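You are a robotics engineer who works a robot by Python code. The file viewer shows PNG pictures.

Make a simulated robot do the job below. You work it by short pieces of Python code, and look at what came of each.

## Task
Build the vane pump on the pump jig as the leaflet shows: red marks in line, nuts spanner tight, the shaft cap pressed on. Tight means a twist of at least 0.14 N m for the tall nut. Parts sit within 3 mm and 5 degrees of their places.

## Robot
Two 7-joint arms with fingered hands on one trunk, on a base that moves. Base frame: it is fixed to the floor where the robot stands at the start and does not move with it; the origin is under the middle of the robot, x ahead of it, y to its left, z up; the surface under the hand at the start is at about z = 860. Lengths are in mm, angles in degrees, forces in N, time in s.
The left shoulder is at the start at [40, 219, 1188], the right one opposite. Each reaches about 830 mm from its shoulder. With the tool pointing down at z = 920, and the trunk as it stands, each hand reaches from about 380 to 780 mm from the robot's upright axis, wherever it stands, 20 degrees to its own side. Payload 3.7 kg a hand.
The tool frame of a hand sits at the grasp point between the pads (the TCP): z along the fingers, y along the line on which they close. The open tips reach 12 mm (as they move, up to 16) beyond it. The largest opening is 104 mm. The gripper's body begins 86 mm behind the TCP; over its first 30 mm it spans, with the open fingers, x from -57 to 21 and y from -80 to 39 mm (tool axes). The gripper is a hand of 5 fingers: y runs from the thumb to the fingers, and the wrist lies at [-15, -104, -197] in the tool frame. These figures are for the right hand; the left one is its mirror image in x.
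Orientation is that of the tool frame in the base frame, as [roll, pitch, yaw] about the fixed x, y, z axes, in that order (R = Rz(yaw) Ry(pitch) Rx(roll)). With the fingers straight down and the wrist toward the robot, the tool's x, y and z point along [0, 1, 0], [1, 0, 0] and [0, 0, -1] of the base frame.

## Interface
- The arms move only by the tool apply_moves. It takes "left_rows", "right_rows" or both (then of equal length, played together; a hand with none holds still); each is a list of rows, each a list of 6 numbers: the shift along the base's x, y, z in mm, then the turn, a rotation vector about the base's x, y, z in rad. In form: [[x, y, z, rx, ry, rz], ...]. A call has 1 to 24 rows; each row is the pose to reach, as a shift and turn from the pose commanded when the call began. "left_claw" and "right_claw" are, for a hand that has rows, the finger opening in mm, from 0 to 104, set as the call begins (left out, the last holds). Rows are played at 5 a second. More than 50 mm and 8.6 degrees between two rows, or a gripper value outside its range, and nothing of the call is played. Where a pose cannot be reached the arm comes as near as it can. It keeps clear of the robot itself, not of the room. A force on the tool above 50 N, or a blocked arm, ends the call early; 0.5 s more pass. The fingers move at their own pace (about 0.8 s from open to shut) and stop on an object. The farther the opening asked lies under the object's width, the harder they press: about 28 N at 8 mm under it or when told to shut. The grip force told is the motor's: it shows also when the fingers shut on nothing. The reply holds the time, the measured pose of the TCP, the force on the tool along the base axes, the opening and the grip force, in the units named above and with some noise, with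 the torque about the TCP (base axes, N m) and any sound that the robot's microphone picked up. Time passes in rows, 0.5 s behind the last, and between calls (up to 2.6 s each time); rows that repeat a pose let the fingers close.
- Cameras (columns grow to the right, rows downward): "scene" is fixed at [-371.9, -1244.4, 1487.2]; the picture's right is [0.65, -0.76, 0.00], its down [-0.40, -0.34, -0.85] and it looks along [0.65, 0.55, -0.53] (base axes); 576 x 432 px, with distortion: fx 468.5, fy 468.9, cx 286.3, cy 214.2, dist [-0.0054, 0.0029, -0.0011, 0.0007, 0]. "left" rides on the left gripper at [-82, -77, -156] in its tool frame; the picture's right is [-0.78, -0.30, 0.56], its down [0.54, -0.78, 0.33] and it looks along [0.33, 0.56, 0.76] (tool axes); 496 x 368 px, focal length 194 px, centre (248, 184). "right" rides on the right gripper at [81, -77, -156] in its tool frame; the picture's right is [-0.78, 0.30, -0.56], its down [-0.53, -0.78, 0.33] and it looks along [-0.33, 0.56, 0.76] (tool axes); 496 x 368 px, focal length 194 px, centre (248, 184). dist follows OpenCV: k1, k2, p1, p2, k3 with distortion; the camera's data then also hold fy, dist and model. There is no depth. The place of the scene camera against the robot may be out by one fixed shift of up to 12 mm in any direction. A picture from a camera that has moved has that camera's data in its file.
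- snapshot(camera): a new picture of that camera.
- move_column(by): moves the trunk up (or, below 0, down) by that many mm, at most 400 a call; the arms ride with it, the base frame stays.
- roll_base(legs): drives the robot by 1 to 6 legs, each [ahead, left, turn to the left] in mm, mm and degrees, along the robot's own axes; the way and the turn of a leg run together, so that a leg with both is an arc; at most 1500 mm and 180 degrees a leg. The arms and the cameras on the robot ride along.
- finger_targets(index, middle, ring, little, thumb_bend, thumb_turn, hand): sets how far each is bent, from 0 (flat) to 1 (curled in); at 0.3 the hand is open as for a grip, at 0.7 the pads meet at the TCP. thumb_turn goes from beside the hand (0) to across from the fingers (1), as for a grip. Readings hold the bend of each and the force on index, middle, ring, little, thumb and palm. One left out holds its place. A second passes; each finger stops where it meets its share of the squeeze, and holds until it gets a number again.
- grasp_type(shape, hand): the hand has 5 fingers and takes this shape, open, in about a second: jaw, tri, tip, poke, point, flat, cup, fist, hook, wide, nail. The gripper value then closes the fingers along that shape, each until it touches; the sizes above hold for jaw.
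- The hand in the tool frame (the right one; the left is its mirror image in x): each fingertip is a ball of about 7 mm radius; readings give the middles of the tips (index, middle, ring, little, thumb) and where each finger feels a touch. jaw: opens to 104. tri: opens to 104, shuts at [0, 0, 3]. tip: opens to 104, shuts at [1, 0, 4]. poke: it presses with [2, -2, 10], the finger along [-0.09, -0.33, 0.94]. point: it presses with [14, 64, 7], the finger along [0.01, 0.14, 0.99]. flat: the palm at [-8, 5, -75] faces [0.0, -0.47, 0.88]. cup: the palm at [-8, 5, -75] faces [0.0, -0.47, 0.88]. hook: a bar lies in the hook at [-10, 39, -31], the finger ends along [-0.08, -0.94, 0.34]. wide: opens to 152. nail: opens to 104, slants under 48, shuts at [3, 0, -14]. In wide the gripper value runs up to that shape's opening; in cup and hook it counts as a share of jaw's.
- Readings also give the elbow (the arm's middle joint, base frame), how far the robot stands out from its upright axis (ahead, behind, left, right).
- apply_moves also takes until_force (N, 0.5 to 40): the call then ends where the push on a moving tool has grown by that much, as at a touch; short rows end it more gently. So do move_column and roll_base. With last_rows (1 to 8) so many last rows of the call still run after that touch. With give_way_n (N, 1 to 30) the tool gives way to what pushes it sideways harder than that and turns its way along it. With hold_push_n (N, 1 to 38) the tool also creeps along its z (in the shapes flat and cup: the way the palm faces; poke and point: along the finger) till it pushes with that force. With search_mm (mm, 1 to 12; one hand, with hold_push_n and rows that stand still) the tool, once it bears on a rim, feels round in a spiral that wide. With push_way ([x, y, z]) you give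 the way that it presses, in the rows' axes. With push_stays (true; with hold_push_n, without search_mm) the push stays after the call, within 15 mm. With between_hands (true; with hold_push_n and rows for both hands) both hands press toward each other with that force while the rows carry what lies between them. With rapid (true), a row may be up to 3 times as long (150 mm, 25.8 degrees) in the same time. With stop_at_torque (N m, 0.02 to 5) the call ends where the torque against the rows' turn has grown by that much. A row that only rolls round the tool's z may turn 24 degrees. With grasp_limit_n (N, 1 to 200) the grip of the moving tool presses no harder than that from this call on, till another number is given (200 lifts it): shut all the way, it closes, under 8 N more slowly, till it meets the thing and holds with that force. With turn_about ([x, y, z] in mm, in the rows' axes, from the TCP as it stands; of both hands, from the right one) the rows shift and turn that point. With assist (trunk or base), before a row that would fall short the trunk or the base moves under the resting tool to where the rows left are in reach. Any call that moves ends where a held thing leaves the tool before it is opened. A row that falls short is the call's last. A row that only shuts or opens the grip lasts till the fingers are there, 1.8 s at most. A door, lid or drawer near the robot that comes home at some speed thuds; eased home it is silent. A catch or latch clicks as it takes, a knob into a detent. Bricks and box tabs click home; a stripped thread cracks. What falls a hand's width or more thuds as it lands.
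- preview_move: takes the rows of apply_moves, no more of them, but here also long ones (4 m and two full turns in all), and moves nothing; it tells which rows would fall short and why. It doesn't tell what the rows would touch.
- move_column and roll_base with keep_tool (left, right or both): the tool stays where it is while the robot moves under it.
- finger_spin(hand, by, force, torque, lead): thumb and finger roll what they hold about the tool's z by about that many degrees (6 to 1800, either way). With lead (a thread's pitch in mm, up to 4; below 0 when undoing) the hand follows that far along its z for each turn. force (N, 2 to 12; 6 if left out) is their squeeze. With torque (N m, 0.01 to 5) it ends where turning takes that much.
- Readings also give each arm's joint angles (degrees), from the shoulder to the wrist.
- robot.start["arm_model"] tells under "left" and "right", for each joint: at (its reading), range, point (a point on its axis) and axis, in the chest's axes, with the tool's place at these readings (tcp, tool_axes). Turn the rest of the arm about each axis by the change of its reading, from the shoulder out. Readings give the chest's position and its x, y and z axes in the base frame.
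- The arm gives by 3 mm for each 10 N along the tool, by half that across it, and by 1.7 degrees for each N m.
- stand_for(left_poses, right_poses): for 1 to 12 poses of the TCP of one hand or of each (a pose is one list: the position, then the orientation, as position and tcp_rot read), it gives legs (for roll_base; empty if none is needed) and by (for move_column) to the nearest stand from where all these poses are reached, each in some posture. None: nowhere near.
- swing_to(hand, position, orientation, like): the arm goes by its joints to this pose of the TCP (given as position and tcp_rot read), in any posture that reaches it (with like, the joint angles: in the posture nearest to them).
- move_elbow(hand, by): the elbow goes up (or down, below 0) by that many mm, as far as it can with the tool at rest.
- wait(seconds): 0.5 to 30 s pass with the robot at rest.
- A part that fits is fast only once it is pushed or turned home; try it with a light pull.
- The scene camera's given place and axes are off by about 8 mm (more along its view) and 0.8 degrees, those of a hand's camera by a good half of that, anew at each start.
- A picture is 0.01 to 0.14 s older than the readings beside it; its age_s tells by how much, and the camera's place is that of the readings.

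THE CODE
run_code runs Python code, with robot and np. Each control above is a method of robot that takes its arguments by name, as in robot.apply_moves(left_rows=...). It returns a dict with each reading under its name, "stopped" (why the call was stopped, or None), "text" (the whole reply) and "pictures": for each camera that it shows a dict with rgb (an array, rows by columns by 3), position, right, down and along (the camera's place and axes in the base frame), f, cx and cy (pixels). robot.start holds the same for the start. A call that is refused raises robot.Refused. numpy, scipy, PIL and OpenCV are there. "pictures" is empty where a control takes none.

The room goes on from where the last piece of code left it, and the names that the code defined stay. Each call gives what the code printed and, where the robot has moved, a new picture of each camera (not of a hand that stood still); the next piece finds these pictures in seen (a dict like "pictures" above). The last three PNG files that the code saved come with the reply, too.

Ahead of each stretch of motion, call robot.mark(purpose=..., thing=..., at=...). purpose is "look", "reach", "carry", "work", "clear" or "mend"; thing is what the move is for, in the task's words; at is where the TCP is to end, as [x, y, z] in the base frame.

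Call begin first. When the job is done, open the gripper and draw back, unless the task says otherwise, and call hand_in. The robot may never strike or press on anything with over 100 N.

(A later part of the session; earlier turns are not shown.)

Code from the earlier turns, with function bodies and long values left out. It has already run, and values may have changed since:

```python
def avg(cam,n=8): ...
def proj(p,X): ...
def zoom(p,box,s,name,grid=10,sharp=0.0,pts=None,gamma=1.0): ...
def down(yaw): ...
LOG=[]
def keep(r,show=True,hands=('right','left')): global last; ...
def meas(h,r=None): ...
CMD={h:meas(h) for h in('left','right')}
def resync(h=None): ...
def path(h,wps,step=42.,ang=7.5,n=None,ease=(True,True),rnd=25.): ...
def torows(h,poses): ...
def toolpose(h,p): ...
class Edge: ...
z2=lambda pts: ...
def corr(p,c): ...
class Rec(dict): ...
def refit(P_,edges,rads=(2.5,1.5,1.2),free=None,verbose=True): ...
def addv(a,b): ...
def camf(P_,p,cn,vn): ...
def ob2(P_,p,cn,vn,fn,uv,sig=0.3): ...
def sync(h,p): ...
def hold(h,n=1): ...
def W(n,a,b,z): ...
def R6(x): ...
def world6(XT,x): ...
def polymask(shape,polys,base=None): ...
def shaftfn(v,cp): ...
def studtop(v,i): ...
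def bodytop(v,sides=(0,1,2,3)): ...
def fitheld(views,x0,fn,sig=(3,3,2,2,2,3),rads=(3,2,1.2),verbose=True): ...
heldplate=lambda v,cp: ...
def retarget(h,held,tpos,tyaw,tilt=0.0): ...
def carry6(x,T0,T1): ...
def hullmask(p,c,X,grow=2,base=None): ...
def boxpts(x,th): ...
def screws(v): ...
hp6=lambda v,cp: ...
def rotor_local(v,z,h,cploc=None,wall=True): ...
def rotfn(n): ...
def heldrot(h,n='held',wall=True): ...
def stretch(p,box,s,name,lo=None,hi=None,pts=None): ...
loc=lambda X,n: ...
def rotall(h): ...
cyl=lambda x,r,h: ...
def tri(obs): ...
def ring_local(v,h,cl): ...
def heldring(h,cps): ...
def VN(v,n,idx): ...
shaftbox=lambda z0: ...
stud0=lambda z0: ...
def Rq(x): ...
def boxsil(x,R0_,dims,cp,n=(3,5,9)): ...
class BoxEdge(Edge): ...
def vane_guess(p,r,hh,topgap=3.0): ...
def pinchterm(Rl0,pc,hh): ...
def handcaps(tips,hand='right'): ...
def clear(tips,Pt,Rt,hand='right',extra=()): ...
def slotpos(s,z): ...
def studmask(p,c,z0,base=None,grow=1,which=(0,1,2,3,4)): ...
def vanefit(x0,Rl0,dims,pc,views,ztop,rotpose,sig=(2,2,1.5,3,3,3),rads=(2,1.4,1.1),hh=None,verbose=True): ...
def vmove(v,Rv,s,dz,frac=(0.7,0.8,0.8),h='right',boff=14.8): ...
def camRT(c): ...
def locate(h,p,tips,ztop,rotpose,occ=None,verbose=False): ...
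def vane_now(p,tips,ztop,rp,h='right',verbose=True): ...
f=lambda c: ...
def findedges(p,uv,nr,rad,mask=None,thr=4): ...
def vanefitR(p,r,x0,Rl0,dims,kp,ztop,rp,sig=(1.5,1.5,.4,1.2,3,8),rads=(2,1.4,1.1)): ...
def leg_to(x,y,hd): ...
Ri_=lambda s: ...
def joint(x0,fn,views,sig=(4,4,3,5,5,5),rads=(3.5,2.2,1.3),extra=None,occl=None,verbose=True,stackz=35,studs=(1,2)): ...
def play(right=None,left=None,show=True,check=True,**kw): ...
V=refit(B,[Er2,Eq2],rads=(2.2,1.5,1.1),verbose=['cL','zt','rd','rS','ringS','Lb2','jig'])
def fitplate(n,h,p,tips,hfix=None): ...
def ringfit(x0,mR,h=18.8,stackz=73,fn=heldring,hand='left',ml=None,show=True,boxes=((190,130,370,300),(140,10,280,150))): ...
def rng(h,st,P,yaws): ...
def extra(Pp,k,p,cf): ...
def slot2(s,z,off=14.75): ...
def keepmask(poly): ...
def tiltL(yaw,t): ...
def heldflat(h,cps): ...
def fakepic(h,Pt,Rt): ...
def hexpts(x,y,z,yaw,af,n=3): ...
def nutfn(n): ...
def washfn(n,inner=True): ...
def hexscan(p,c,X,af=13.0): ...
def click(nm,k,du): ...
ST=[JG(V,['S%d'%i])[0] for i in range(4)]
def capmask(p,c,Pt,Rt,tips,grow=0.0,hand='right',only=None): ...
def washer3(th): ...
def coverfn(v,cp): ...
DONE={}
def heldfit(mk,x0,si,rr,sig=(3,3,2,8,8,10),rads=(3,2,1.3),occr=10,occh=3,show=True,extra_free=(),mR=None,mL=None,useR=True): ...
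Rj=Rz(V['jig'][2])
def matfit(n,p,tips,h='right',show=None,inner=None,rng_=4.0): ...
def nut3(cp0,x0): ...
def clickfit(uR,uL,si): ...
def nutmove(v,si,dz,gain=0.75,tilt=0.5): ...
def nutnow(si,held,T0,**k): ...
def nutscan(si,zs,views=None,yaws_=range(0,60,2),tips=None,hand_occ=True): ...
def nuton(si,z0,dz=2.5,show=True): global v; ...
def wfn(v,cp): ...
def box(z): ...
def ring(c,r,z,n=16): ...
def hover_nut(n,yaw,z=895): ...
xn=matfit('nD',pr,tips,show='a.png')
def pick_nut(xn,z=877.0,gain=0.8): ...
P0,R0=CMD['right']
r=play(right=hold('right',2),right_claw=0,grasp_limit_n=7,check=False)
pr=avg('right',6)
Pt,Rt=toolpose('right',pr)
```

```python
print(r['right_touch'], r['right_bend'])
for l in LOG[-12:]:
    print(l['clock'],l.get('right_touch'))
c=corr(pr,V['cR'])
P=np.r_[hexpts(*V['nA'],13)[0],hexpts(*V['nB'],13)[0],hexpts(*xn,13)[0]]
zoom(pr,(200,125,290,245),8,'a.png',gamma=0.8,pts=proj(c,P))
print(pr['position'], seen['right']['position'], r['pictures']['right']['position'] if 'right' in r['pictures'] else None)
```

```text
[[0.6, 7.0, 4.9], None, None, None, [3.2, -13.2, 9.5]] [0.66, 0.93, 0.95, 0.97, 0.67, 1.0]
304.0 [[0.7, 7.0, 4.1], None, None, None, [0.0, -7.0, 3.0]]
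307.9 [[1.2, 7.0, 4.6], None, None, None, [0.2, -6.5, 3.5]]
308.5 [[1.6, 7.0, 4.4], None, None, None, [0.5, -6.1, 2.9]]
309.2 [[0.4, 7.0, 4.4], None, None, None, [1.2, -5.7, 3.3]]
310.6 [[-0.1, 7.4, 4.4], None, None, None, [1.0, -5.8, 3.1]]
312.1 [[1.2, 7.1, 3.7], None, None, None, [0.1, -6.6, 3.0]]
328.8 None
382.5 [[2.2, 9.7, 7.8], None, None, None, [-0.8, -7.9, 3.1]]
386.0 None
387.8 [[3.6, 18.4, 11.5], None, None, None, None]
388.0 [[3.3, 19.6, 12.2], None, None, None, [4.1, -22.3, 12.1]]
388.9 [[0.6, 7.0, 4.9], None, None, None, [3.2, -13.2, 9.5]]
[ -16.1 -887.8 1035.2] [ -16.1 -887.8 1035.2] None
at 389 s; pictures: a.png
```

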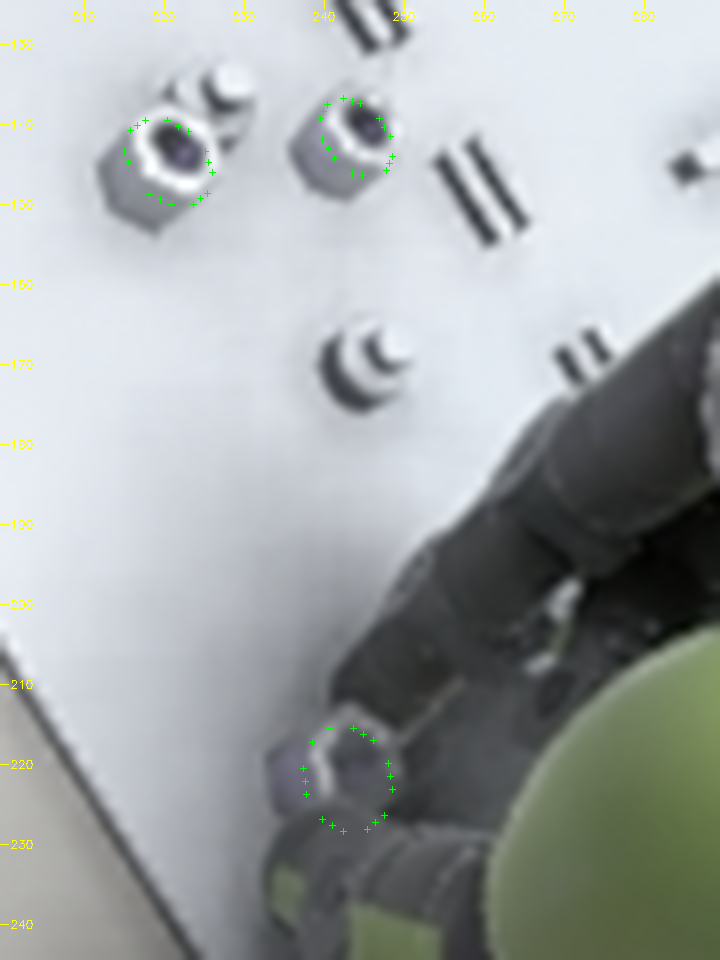

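```python
def carry_nut(si,yaw=78,z=999.5,mid=None):
    R=down(yaw); P=np.r_[ST[si][:2],z]-R@np.array([1.0,-0.5,0]); P0,R0=CMD['right']
    d=P-P0; d[2]=0; L=np.linalg.norm(d); d/=L
    ps=[(P0+[0,0,4],R0),(P0+[0,0,14],R0)]
    sv=CMD['right']; CMD['right']=ps[-1]
    y0=np.degrees(np.arctan2(R0[1,0],R0[0,0]))
    if y0<-90: y0+=360
    k=(L-75)/L if si in (1,2) else (L-150)/L
    ps+=path('right',[(P0+[0,0,40],None),(np.r_[(P0+d*L*k)[:2],1016],y0+(yaw-y0)*max(k,0.6)),(np.r_[P[:2],1016],yaw),(P,yaw)],ease=(False,True),rnd=12,step=38)
    CMD['right']=sv
    return ps
resync('right')
ps=carry_nut(2)
for p_,R_ in ps: print(np.round(p_,1),round(np.degrees(np.arctan2(R_[1,0],R_[0,0])),1))
robot.mark(purpose='carry',thing='tall nut',at=[float(ST[2][0]),float(ST[2][1]),987.])
r=play(right=ps)
pr=avg('right',8); pl=avg('left',8); print(r['right_fingertips'],r['right_touch']); sync('right',pr)
stretch(pl,(280,10,360,90),11,'a.png',lo=20,hi=220); stretch(pr,(210,185,280,255),12,'b.png',lo=20,hi=220)
```

```text
[  83.4 -942.7  880.9] 107.3
[  83.4 -942.7  890.9] 107.3
[  88.  -934.2  922.3] 106.2
[ 102.5 -907.7  939.5] 102.6
[ 117.  -881.1  956.6] 99.1
[ 131.4 -854.5  973.7] 95.5
[ 145.9 -827.9  990.9] 92.0
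[ 160.4 -801.3 1008. ] 88.4
[ 176.3 -772.1 1016. ] 84.5
[ 192.9 -741.5 1016. ] 80.5
[ 202.6 -723.7 1009.7] 78.1
[ 203.  -723.   999.5] 78.0
t 392.4 stopped: None
  right [201.4, -727.7, 997.1] [179.9, -0.3, 78.2] F [0.4, -0.7, -0.1] T [-0.01, 0.02, 0.01] w 9.9 g 6.9 ff [6.5, 0.1, 0.0, 0.0, 6.5, 0.0]
  >> right joints allow a turn about the tool's z of: [130.0, -230.0]
[[1.1, 11.9, 3.4], [-8.4, -2.5, -59.3], [-25.3, -4.2, -66.1], [-36.6, -4.1, -70.3], [0.7, -11.5, 2.5]] [[1.1, 7.6, 3.4], None, None, None, [0.9, -6.3, 3.2]]
sync right [ 200.75 -725.56  997.2 ] [179.85  -0.41  78.28]
at 392 s; pictures: scene, right, a.png, b.png
```

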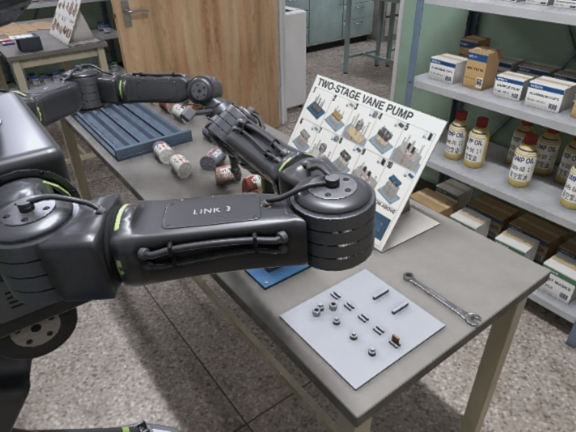

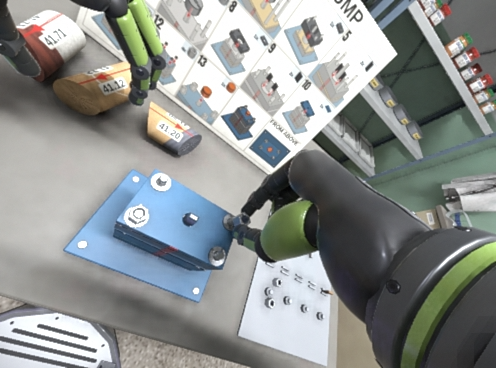

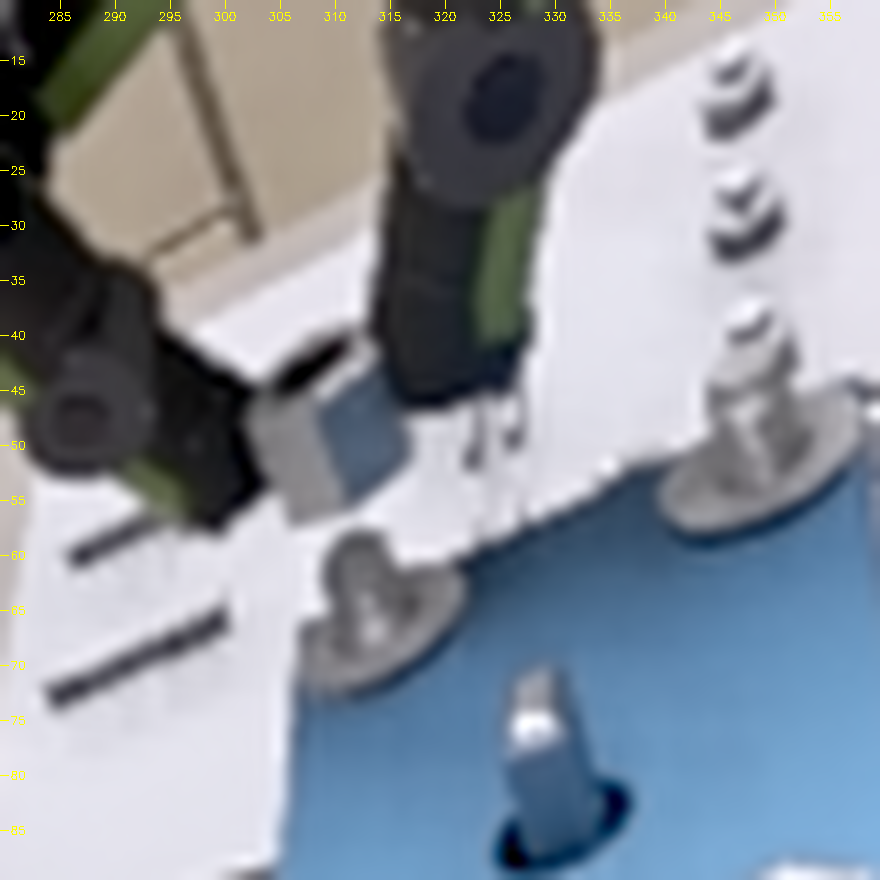

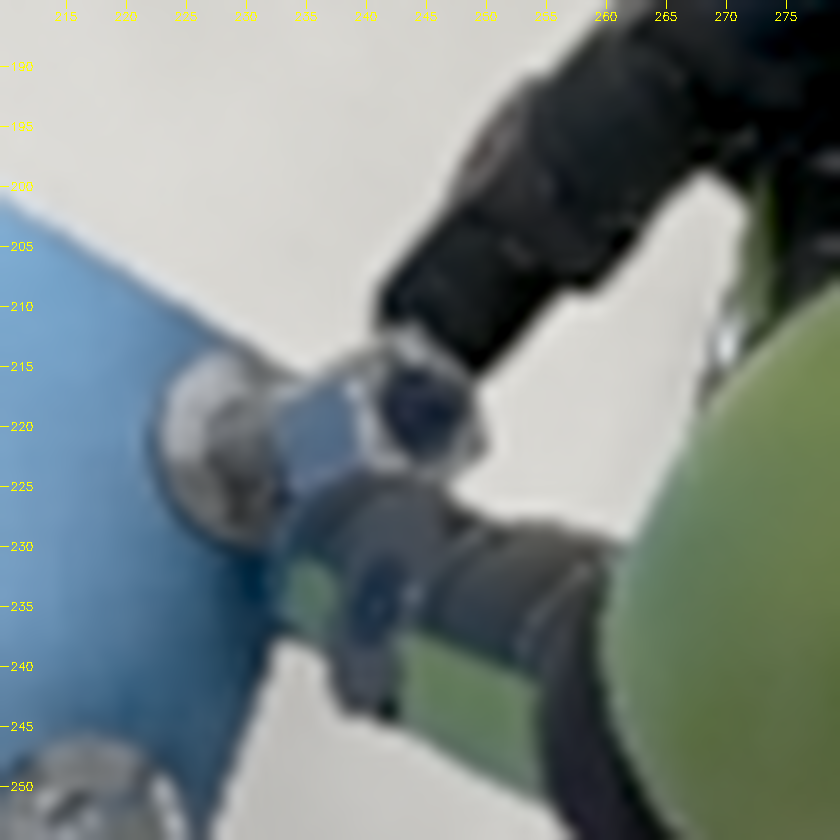

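```python
Pt,Rt=toolpose('right',pr)
X=clickfit((244.3,218.3),(307.8,43.0),2)
x0=np.r_[X,0,0,-12]
v=heldfit(nut3,x0,2,r,sig=(2,2,2,8,8,10),rads=(2.5,1.8,1.3,1.1),occr=8.5,occh=12)
x=v['held']; print('nut bottom rel',Rj.T@(x[:3]+R6(x)@np.array([0,0,-12.])-ST[2]))
```

```text
click [ 200.88 -722.55  998.28] [[-0.19, 0.28], [-0.31, -0.01]] rel [-1.66 -1.03 19.3 ]
held [ 200.68 -724.61  995.9     0.94    1.36   -6.62] +- [0.18 0.33 0.25 1.44 1.25 2.91]
vw0 [ 0.02 -0.03 -0.07  0.22  0.44 -0.3  -0.    0.    0.  ] +- [0.07 0.06 0.06 0.26 0.26 0.26 0.   0.   0.  ]
vw1 [ 0.04  0.09 -0.03  0.27 -0.34  0.45 -0.   -0.    0.  ] +- [0.07 0.07 0.05 0.3  0.3  0.31 0.   0.   0.  ]
wrms 0.564 305
rel stud 2 (a,b,z) [-1.44 -3.08 16.92] tilt(a,b axes) [0.81 1.44 0.  ] in tool [ 0.91 -0.27  1.31]
nut bottom rel [-1.74 -2.91  4.92]
at 392 s; pictures: a.png, b.png
```

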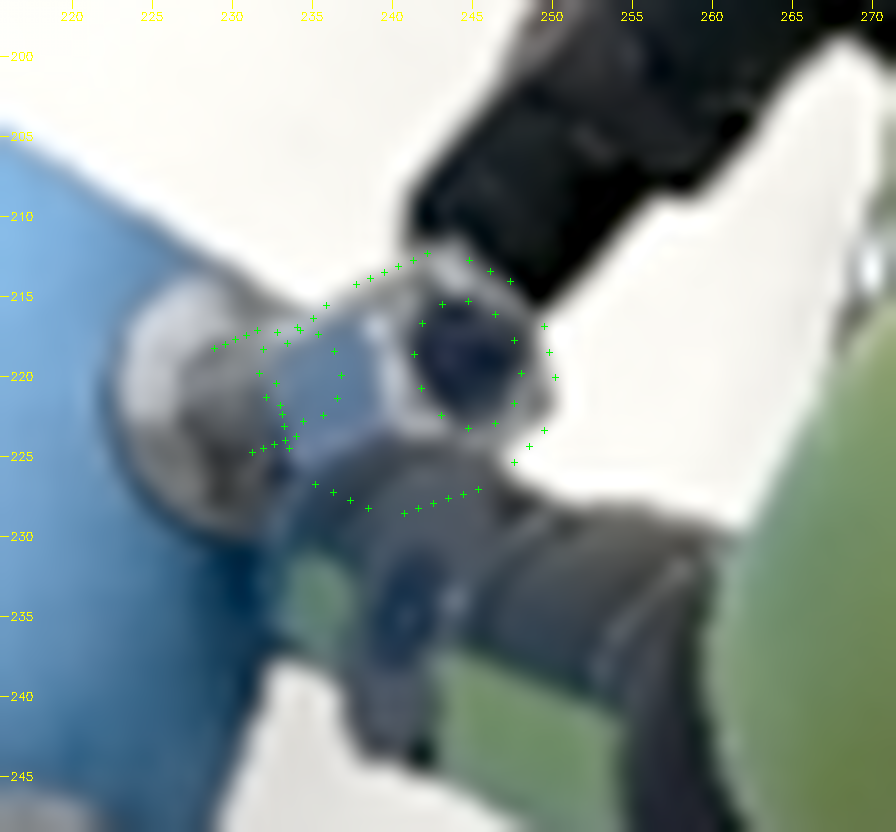

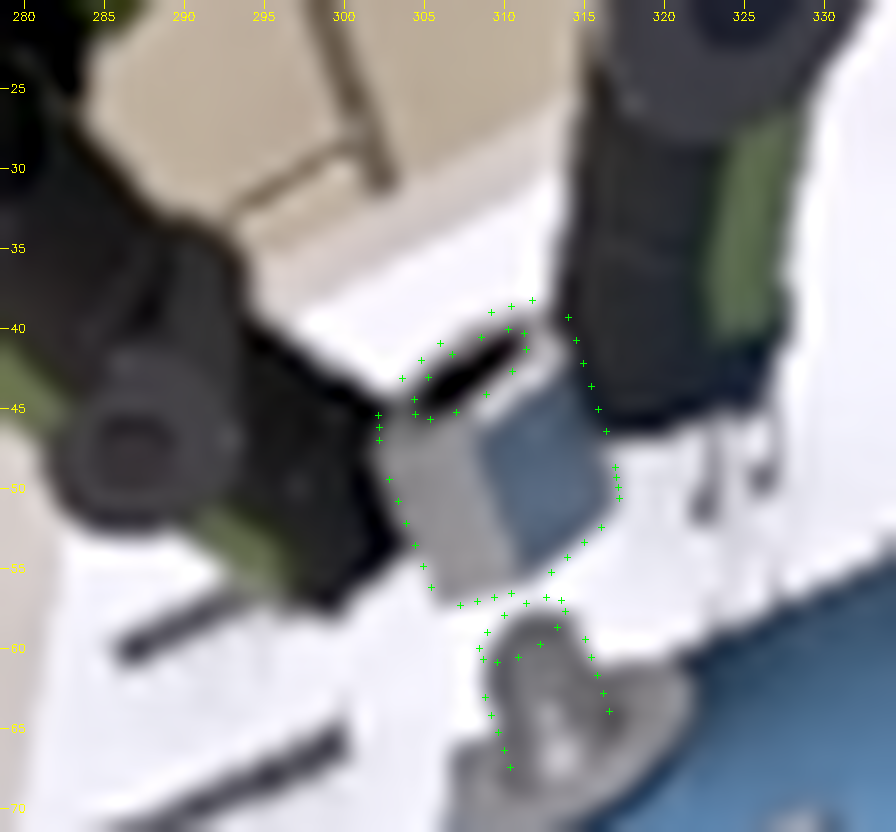

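```python
def step_nut(v,si,dz,gain=0.8,tilt=0.5):
    global r,pr,pl
    held=v['held'].copy(); T0=toolpose('right',pr); CMD['right']=T0
    P,R=nutmove(v,si,dz,gain,tilt)
    r=play(right=[(P,R)],check=False)
    pr=avg('right',8); pl=avg('left',8); sync('right',pr)
    return nutnow(si,held,T0)
v=step_nut(v,2,2.2)
```

```text
nut bottom rel [-1.74 -2.91  4.92]
t 392.9 stopped: None
  right [202.0, -724.3, 997.2] [179.2, 0.3, 78.1] F [-1.0, 0.5, -0.1] T [-0.04, -0.03, -0.02] w 9.9 g 6.8 ff [6.6, 0.0, 0.0, 0.0, 6.5, 0.0]
  >> right joints allow a turn about the tool's z of: [130.0, -230.0]
sync right [ 200.35 -723.83  996.46] [179.23   0.29  78.24]
held [ 201.47 -722.07  994.55    0.38    2.7    -8.51] +- [0.15 0.31 0.25 1.17 1.15 1.95]
vw0 [ 0.09 -0.   -0.02 -0.69  0.12  0.62  0.    0.    0.  ] +- [0.07 0.06 0.05 0.25 0.26 0.25 0.   0.   0.  ]
vw1 [ 0.03  0.09 -0.01  0.31 -0.63  0.42 -0.   -0.    0.  ] +- [0.06 0.07 0.05 0.29 0.29 0.31 0.   0.   0.  ]
wrms 0.521 307
rel stud 2 (a,b,z) [-1.19 -0.44 15.58] tilt(a,b axes) [0.21 2.72 0.  ] in tool [1.95 0.71 1.91]
nut bottom rel [-1.76 -0.4   3.59]
at 393 s; pictures: scene, a.png, b.png
```

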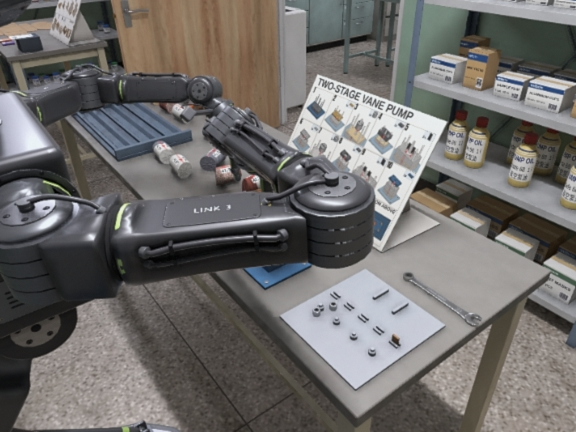

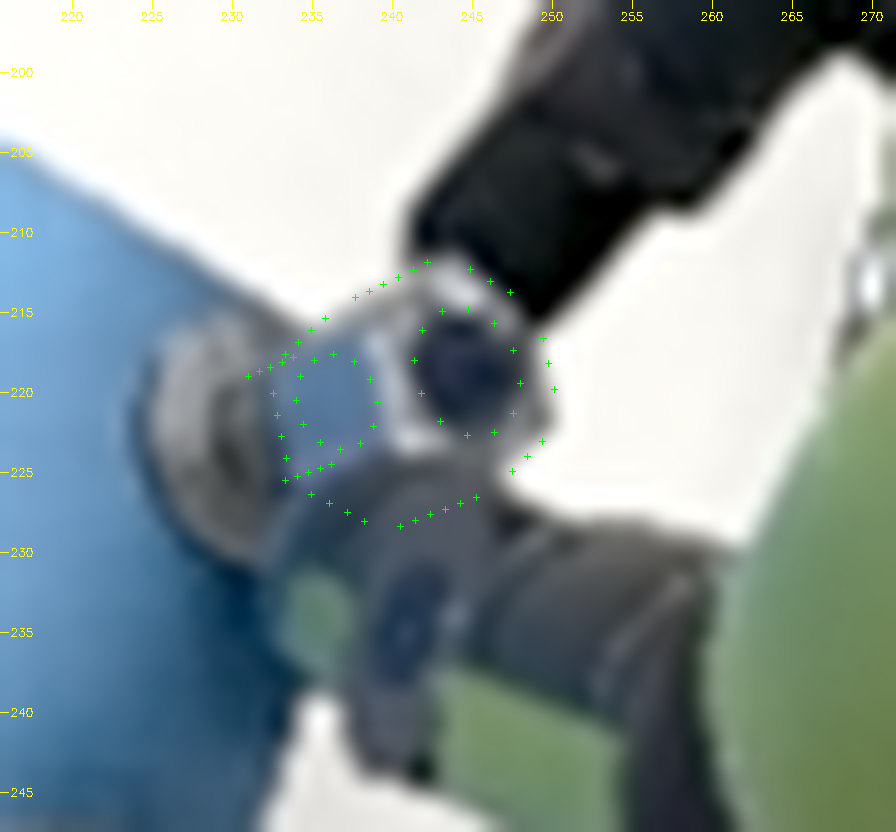

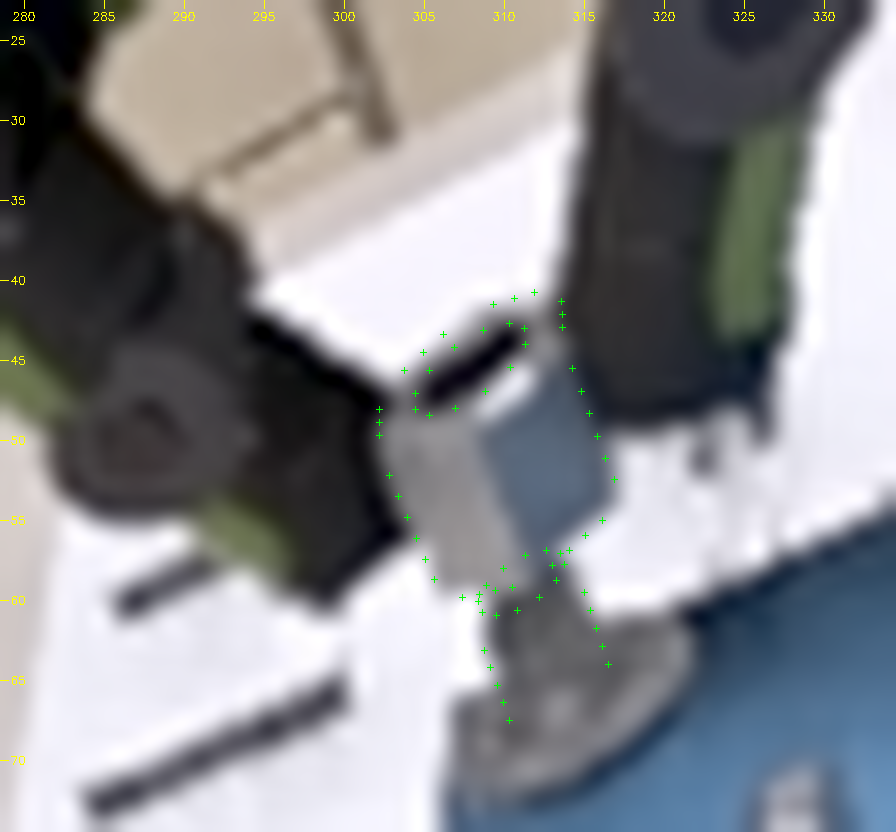

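```python
v=step_nut(v,2,1.5,gain=0.85,tilt=0.3)
```

```text
nut bottom rel [-1.76 -0.4   3.59]
t 393.4 stopped: None
  right [203.0, -724.8, 994.1] [178.6, 0.3, 78.2] F [-0.3, -0.3, -0.4] T [0.04, 0.01, -0.01] w 9.9 g 7.4 ff [6.5, 0.0, 0.0, 0.0, 6.6, 0.0]
  >> right joints allow a turn about the tool's z of: [100.0, -230.0]
sync right [ 202.42 -723.28  994.7 ] [178.55   0.21  78.33]
held [ 202.68 -722.17  991.91    0.71    0.45   -7.24] +- [0.17 0.3  0.25 1.17 1.1  2.06]
vw0 [ 0.02  0.04  0.02 -0.72  0.92  0.77  0.    0.    0.  ] +- [0.07 0.06 0.05 0.25 0.25 0.25 0.   0.   0.  ]
vw1 [ 0.04  0.11 -0.01  0.31 -0.62  0.54 -0.   -0.    0.  ] +- [0.07 0.07 0.06 0.3  0.3  0.31 0.   0.   0.  ]
wrms 0.568 298
rel stud 2 (a,b,z) [ 0.02 -0.29 12.94] tilt(a,b axes) [0.67 0.51 0.  ] in tool [ 1.15 -0.04  2.78]
nut bottom rel [-0.09 -0.14  0.94]
at 393 s; pictures: scene, a.png, b.png
```

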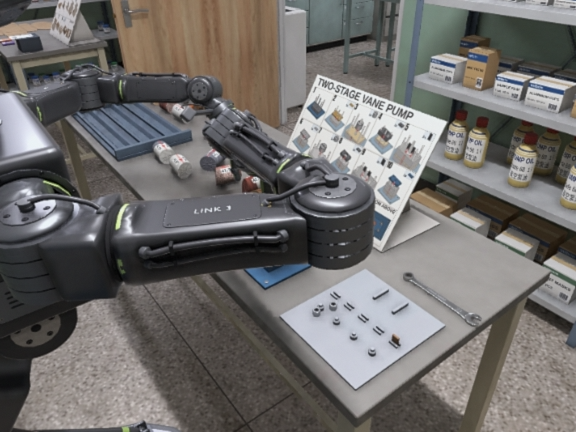

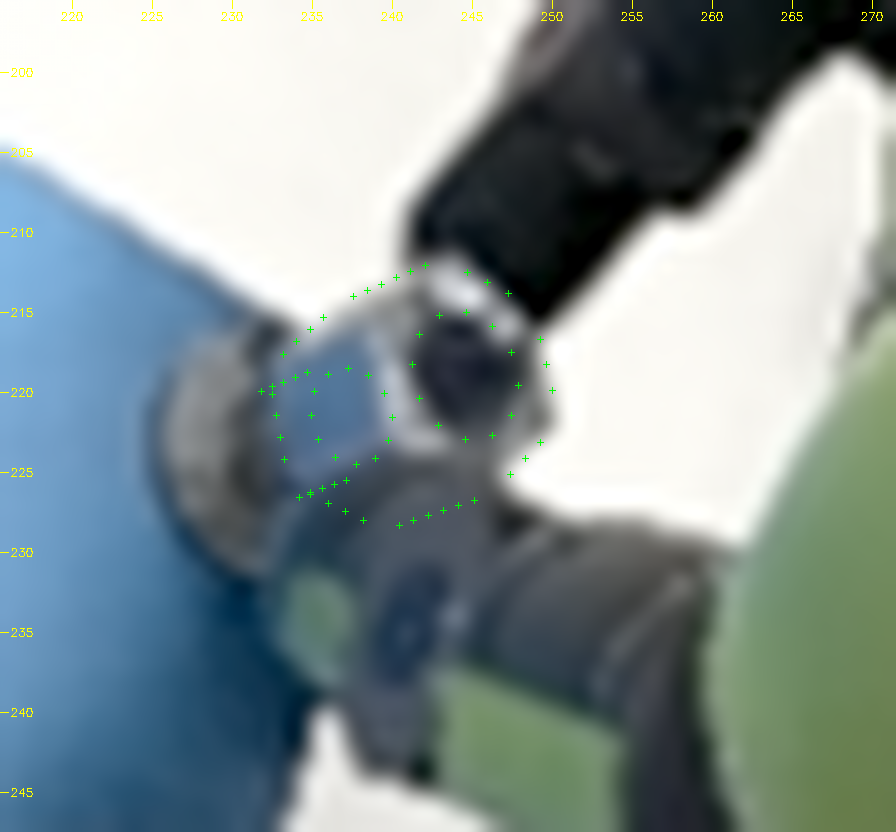

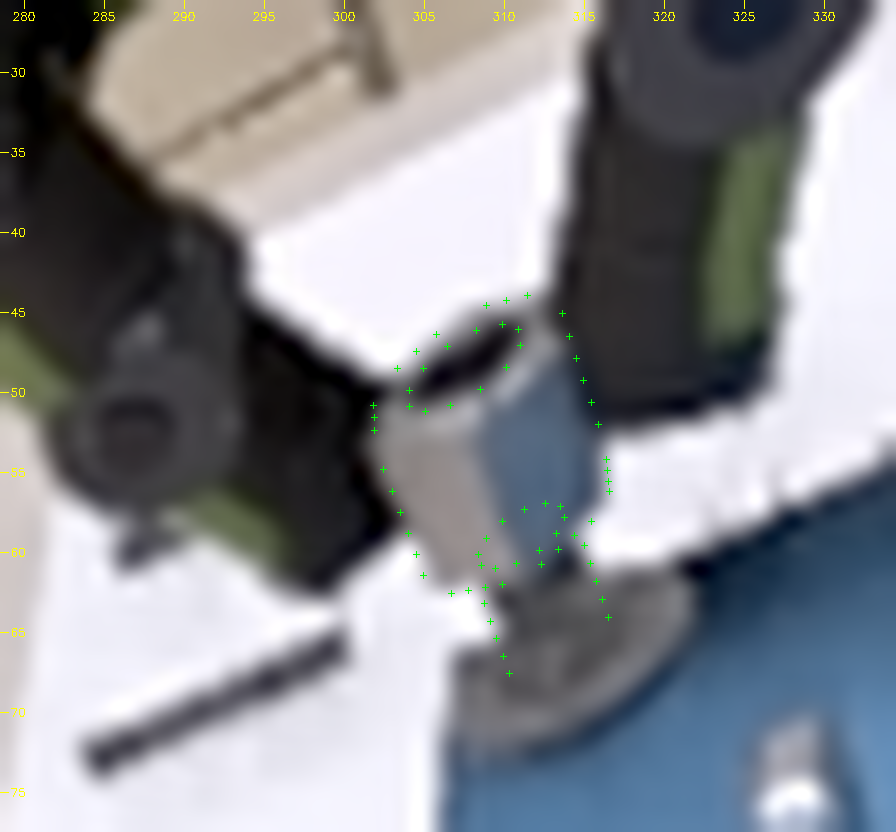

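```python
def lower_nut(v,si,dz=9.5,f=2.5):
    global r,pr,pl
    held=v['held'].copy(); T0=toolpose('right',pr); P0,R0=CMD['right']
    ps=[(P0-[0,0,d],R0) for d in np.linspace(2,dz,6)]
    r=play(right=ps,check=False,until_force=f)
    pr=avg('right',8); pl=avg('left',8); sync('right',pr)
    return nutnow(si,held,T0)
v=lower_nut(v,2); print(r['right_fingertips'],r['right_touch'])
```

```text
t 395.1 stopped: stopped in row 6 (right hand): the force on the tool changed by as much as was asked; the commanded pose now lies on the row's line, as far along as the tool got
  right [204.2, -724.3, 987.5] [178.5, 0.1, 78.2] F [-1.6, 0.2, 0.4] T [-0.02, -0.02, 0.0] w 8.9 g 7.1 ff [6.0, 0.1, 0.0, 0.1, 7.7, 0.0]
  >> right joints allow a turn about the tool's z of: [100.0, -230.0] | stopped in row 6 (right hand): the force on the tool changed by as much as was asked; the commanded pose now lies on the row's line, as far along as the tool got
sync right [ 202.82 -722.72  987.28] [178.61   0.26  78.2 ]
held [ 202.95 -722.13  985.15    1.09   -0.41   -6.04] +- [0.18 0.31 0.26 1.2  1.12 2.11]
vw0 [ 0.11  0.03 -0.   -0.4   0.53  0.6   0.    0.    0.  ] +- [0.07 0.06 0.05 0.24 0.24 0.24 0.   0.   0.  ]
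vw1 [ 0.03  0.11 -0.02  0.28 -0.58  0.59 -0.   -0.    0.  ] +- [0.07 0.07 0.06 0.3  0.3  0.31 0.   0.   0.  ]
wrms 0.565 297
rel stud 2 (a,b,z) [ 0.28 -0.19  6.18] tilt(a,b axes) [ 1.12 -0.29  0.  ] in tool [ 0.62 -0.04  2.13]
nut bottom rel [ 0.34  0.05 -5.82]
[[1.1, 11.9, 3.4], [-8.4, -2.5, -59.3], [-25.3, -4.2, -66.1], [-36.6, -4.1, -70.3], [-1.0, -11.5, 2.8]] [[0.8, 6.1, 4.4], None, None, None, [0.3, -7.2, 2.3]]
at 395 s; pictures: scene, right, a.png, b.png
```

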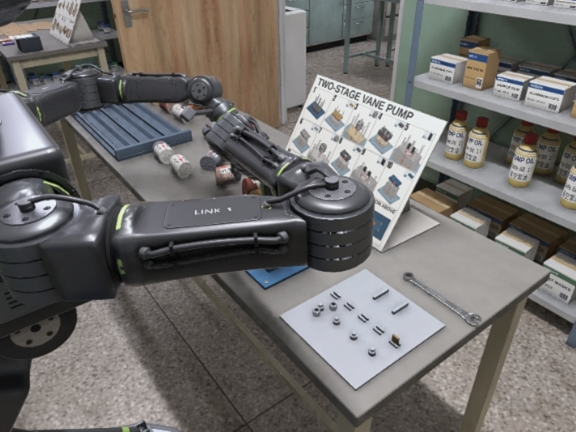

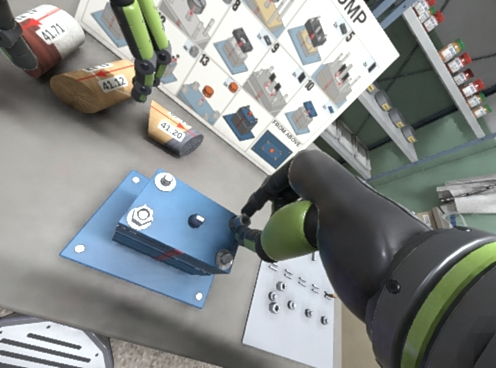

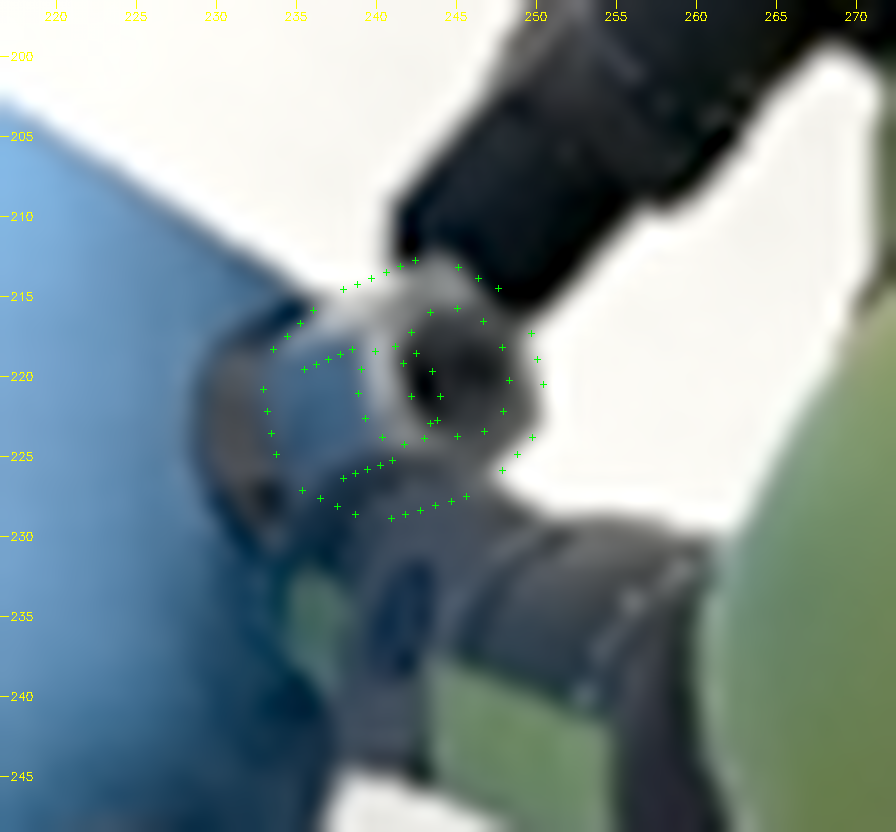

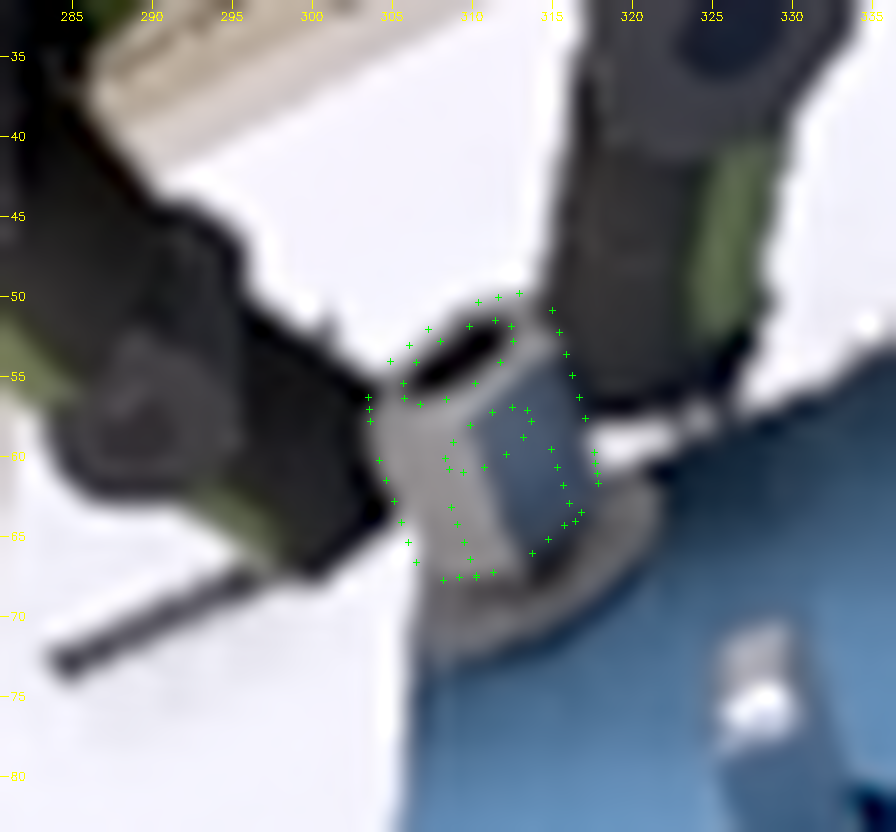

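```python
robot.mark(purpose='work',thing='tall nut',at=[float(ST[2][0]),float(ST[2][1]),982.])
r=keep(robot.finger_spin(hand='right',by=1340,force=6,torque=0.05,lead=1.25),hands=('right',))
print(r['text'][-130:], r['right_fingertips'], r.get('right_touch'))
pr=avg('right',8); pl=avg('left',8); sync('right',pr)
x=nuton(2,981.5,dz=3)
```

```text
t 486.4 stopped: the twist at the wrist rose to the torque asked for
  right [191.2, -711.7, 980.5] [180.0, 1.5, 125.4] F [0.3, -0.6, 3.0] T [0.01, 0.05, 0.02] w 20.2 g 4.9 ff [0.0, 0.0, 0.0, 0.1, 2.2, 0.1]
 -0.0002], [0.0021, -0.0002, 1.0]]
fingers rolled: 1221.0
strokes: 27
stopped: the twist at the wrist rose to the torque asked for [[0.5, 12.2, 2.6], [-7.2, -4.1, -48.4], [-25.7, -7.6, -57.4], [-36.3, -8.8, -64.1], [0.1, -13.3, 2.7]] [None, None, None, None, [3.7, -15.8, 10.6]]
sync right [ 190.7  -711.98  979.93] [179.93   1.55 125.36]
scan 15.86 981.7 40
held [ 203.01 -721.53  981.43    0.17   -0.11   38.92] +- [0.2  0.3  0.36 0.68 0.68 4.54]
vw0 [-0.01 -0.11 -0.02 -0.74 -0.68  0.27 -0.    0.   -0.  ] +- [0.08 0.08 0.06 0.3  0.3  0.27 0.   0.   0.  ]
vw1 [-0.    0.06 -0.02  0.25 -0.59  0.18 -0.   -0.    0.  ] +- [0.07 0.07 0.06 0.3  0.31 0.33 0.   0.   0.  ]
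wrms 0.527 227
rel stud 2 (a,b,z) [0.21 0.41 2.45] tilt(a,b axes) [0.19 0.06 0.  ] in tool [-14.95   4.51  -1.09]
nut top 981.43 yaw 38.9
at 486 s; pictures: scene, right, a.png, b.png
```

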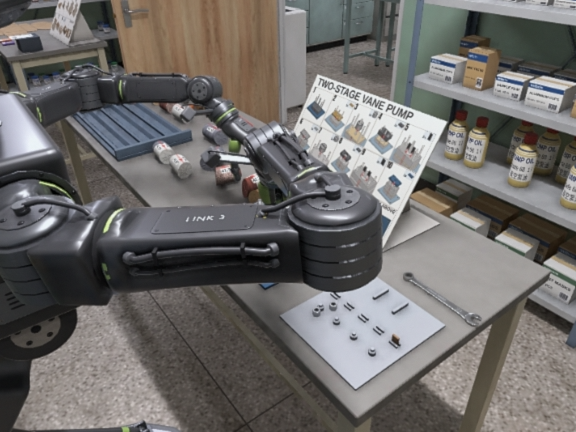

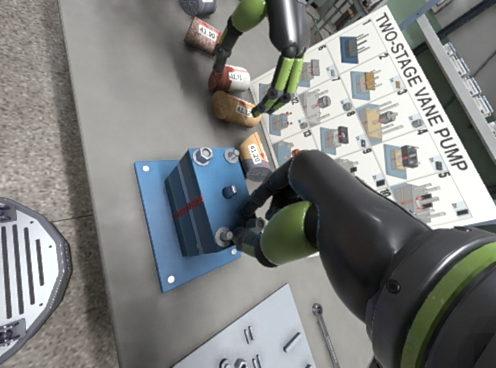

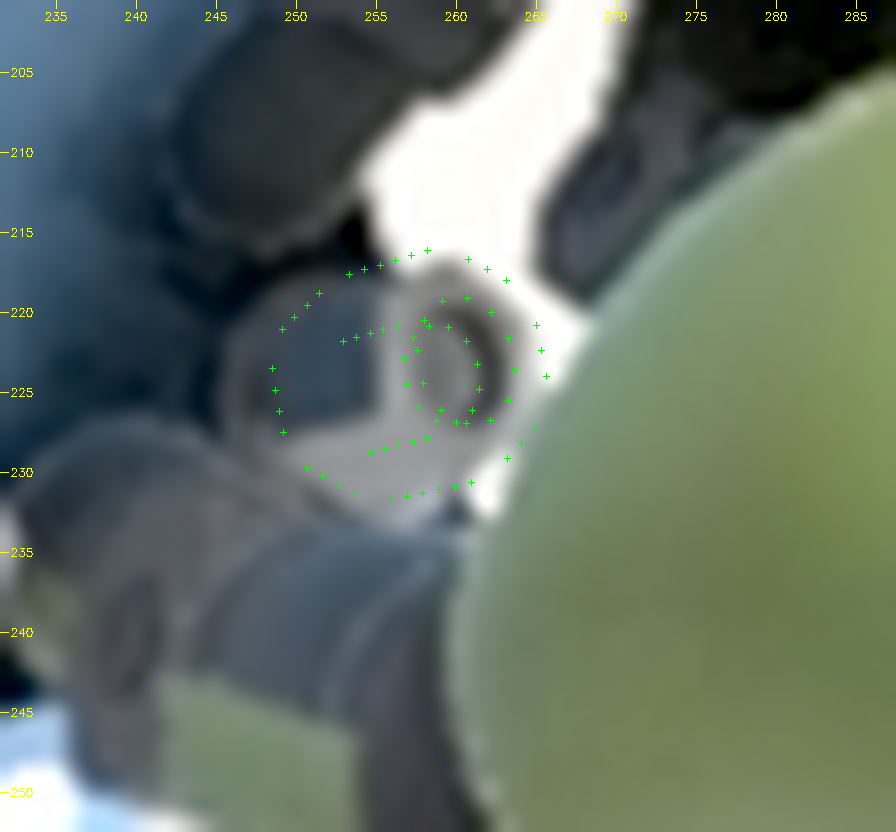

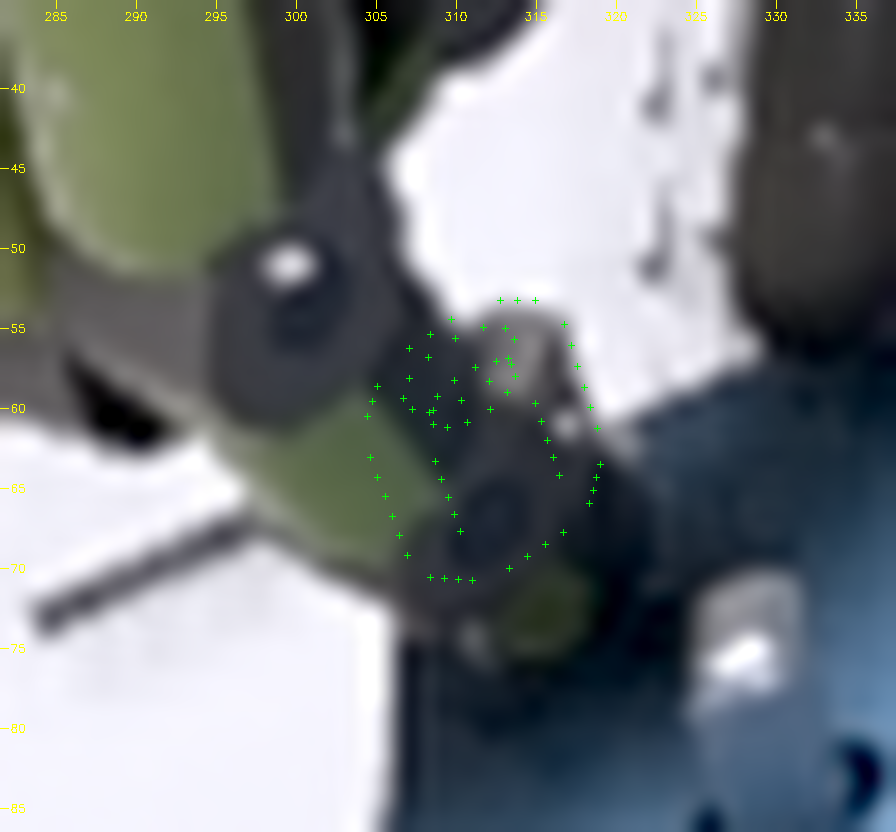

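```python
DONE[2]=14
zoom(pr,(170,130,290,270),7,'b.png',gamma=0.7)
P0,R0=CMD['right']
robot.mark(purpose='clear',thing='tall nut',at=[float(P0[0]),float(P0[1]),1012.])
r=play(right=[(P0+[0,0,6],R0),(P0+[0,0,18],R0),(P0+[0,0,32],R0)],check=False)
P,R=hover_nut('nB',136.4)
P0=CMD['right'][0]; d=P-P0; d[2]=0; d/=np.linalg.norm(d)
ps=path('right',[(P0+d*75+[0,0,3],130),(P+[0,0,35]-d*6,136.4),(P,136.4)],rnd=14,ease=(False,True))
for p_,R_ in ps: print(np.round(p_,1),round(np.degrees(np.arctan2(R_[1,0],R_[0,0])),1))
print(robot.preview_move(right_rows=torows('right',ps))['text'])
pl=avg('left',8); stretch(pl,(290,30,380,135),9,'c.png',lo=20,hi=200)
```

```text
t 487.4 stopped: None
  right [190.2, -710.7, 1009.8] [180.0, 1.5, 125.4] F [-0.9, 0.8, -0.6] T [-0.03, 0.04, 0.0] w 20.2 g 0.1 ff [0.0, 0.0, 0.1, 0.0, 0.0, 0.1]
  >> right joints allow a turn about the tool's z of: [170.0, -190.0]
[ 183.7 -750.7 1013.5] 127.8
[ 176.9 -788.8 1010.6] 130.2
[ 171.6 -818.2  985. ] 132.3
[ 166.5 -846.8  958.5] 134.3
[ 161.5 -874.4  930.9] 136.1
[ 160.3 -881.6  906.6] 136.4
[ 159.9 -883.6  895. ] 136.4
every row is in reach
right fingertips at the last pose, as now bent (base frame): [[172.0, -870.0, 889.0], [163.0, -891.0, 940.0], [173.0, -905.0, 948.0], [181.0, -913.0, 955.0], [147.0, -896.0, 889.0]]
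at 487 s; pictures: scene, right, b.png, c.png
```

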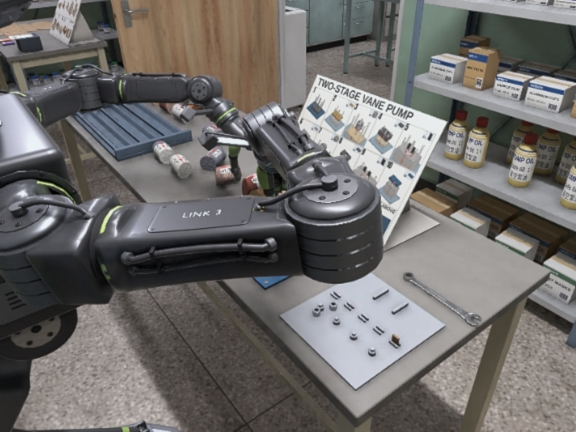

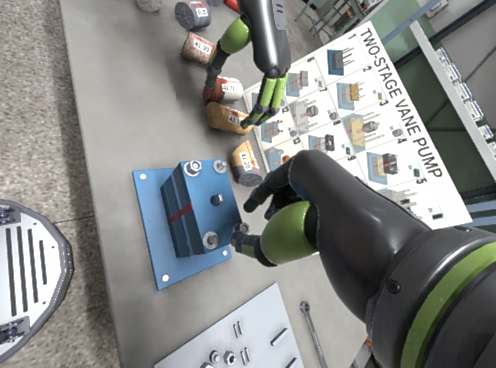

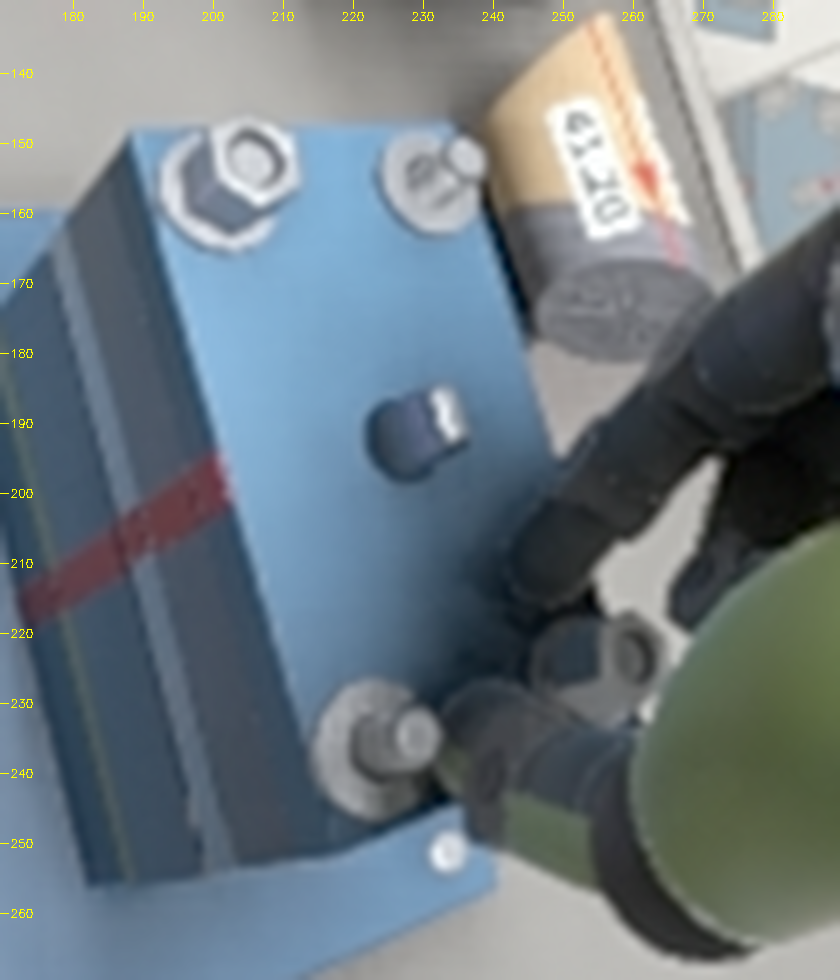

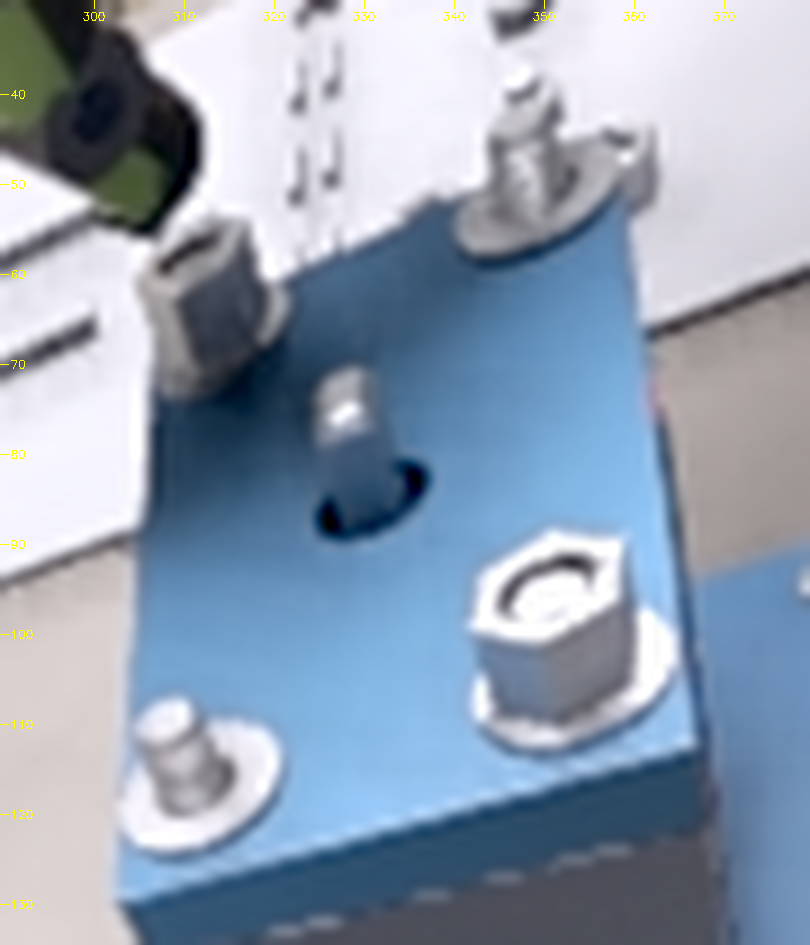

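```python
robot.mark(purpose='reach',thing='tall nut',at=[float(P[0]),float(P[1]),877.])
r=play(right=ps,right_claw=21)
pr=avg('right',8); sync('right',pr); tips=r['right_fingertips']; print(tips)
xn=matfit('nB',pr,tips,show='a.png')
Pm,Rm_=meas('right'); print('by reading',Rm_.T@(xn[:3]-Pm))
```

```text
t 490.0 stopped: None
  right [158.5, -882.2, 888.5] [-180.0, 0.1, 136.4] F [0.5, 0.6, 0.0] T [0.0, 0.0, 0.0] w 20.2 g 0.0 ff [0.0, 0.0, 0.0, 0.1, 0.0, 0.0]
  >> right joints allow a turn about the tool's z of: [170.0, -160.0]
sync right [ 157.57 -882.38  890.68] [-179.82    0.1   136.34]
[[0.2, 18.1, 4.3], [-8.5, -4.3, -46.7], [-24.5, -7.0, -55.4], [-36.8, -7.6, -61.9], [0.5, -19.5, 4.4]]
nB [ 161.05 -882.52  874.45   46.47] +- [0.27 0.22 0.3  2.79]
wrms 0.414 19
nB in tool [-2.59  2.34 16.23]
by reading [-2.04  1.52 14.06]
at 490 s; pictures: scene, right, a.png
```

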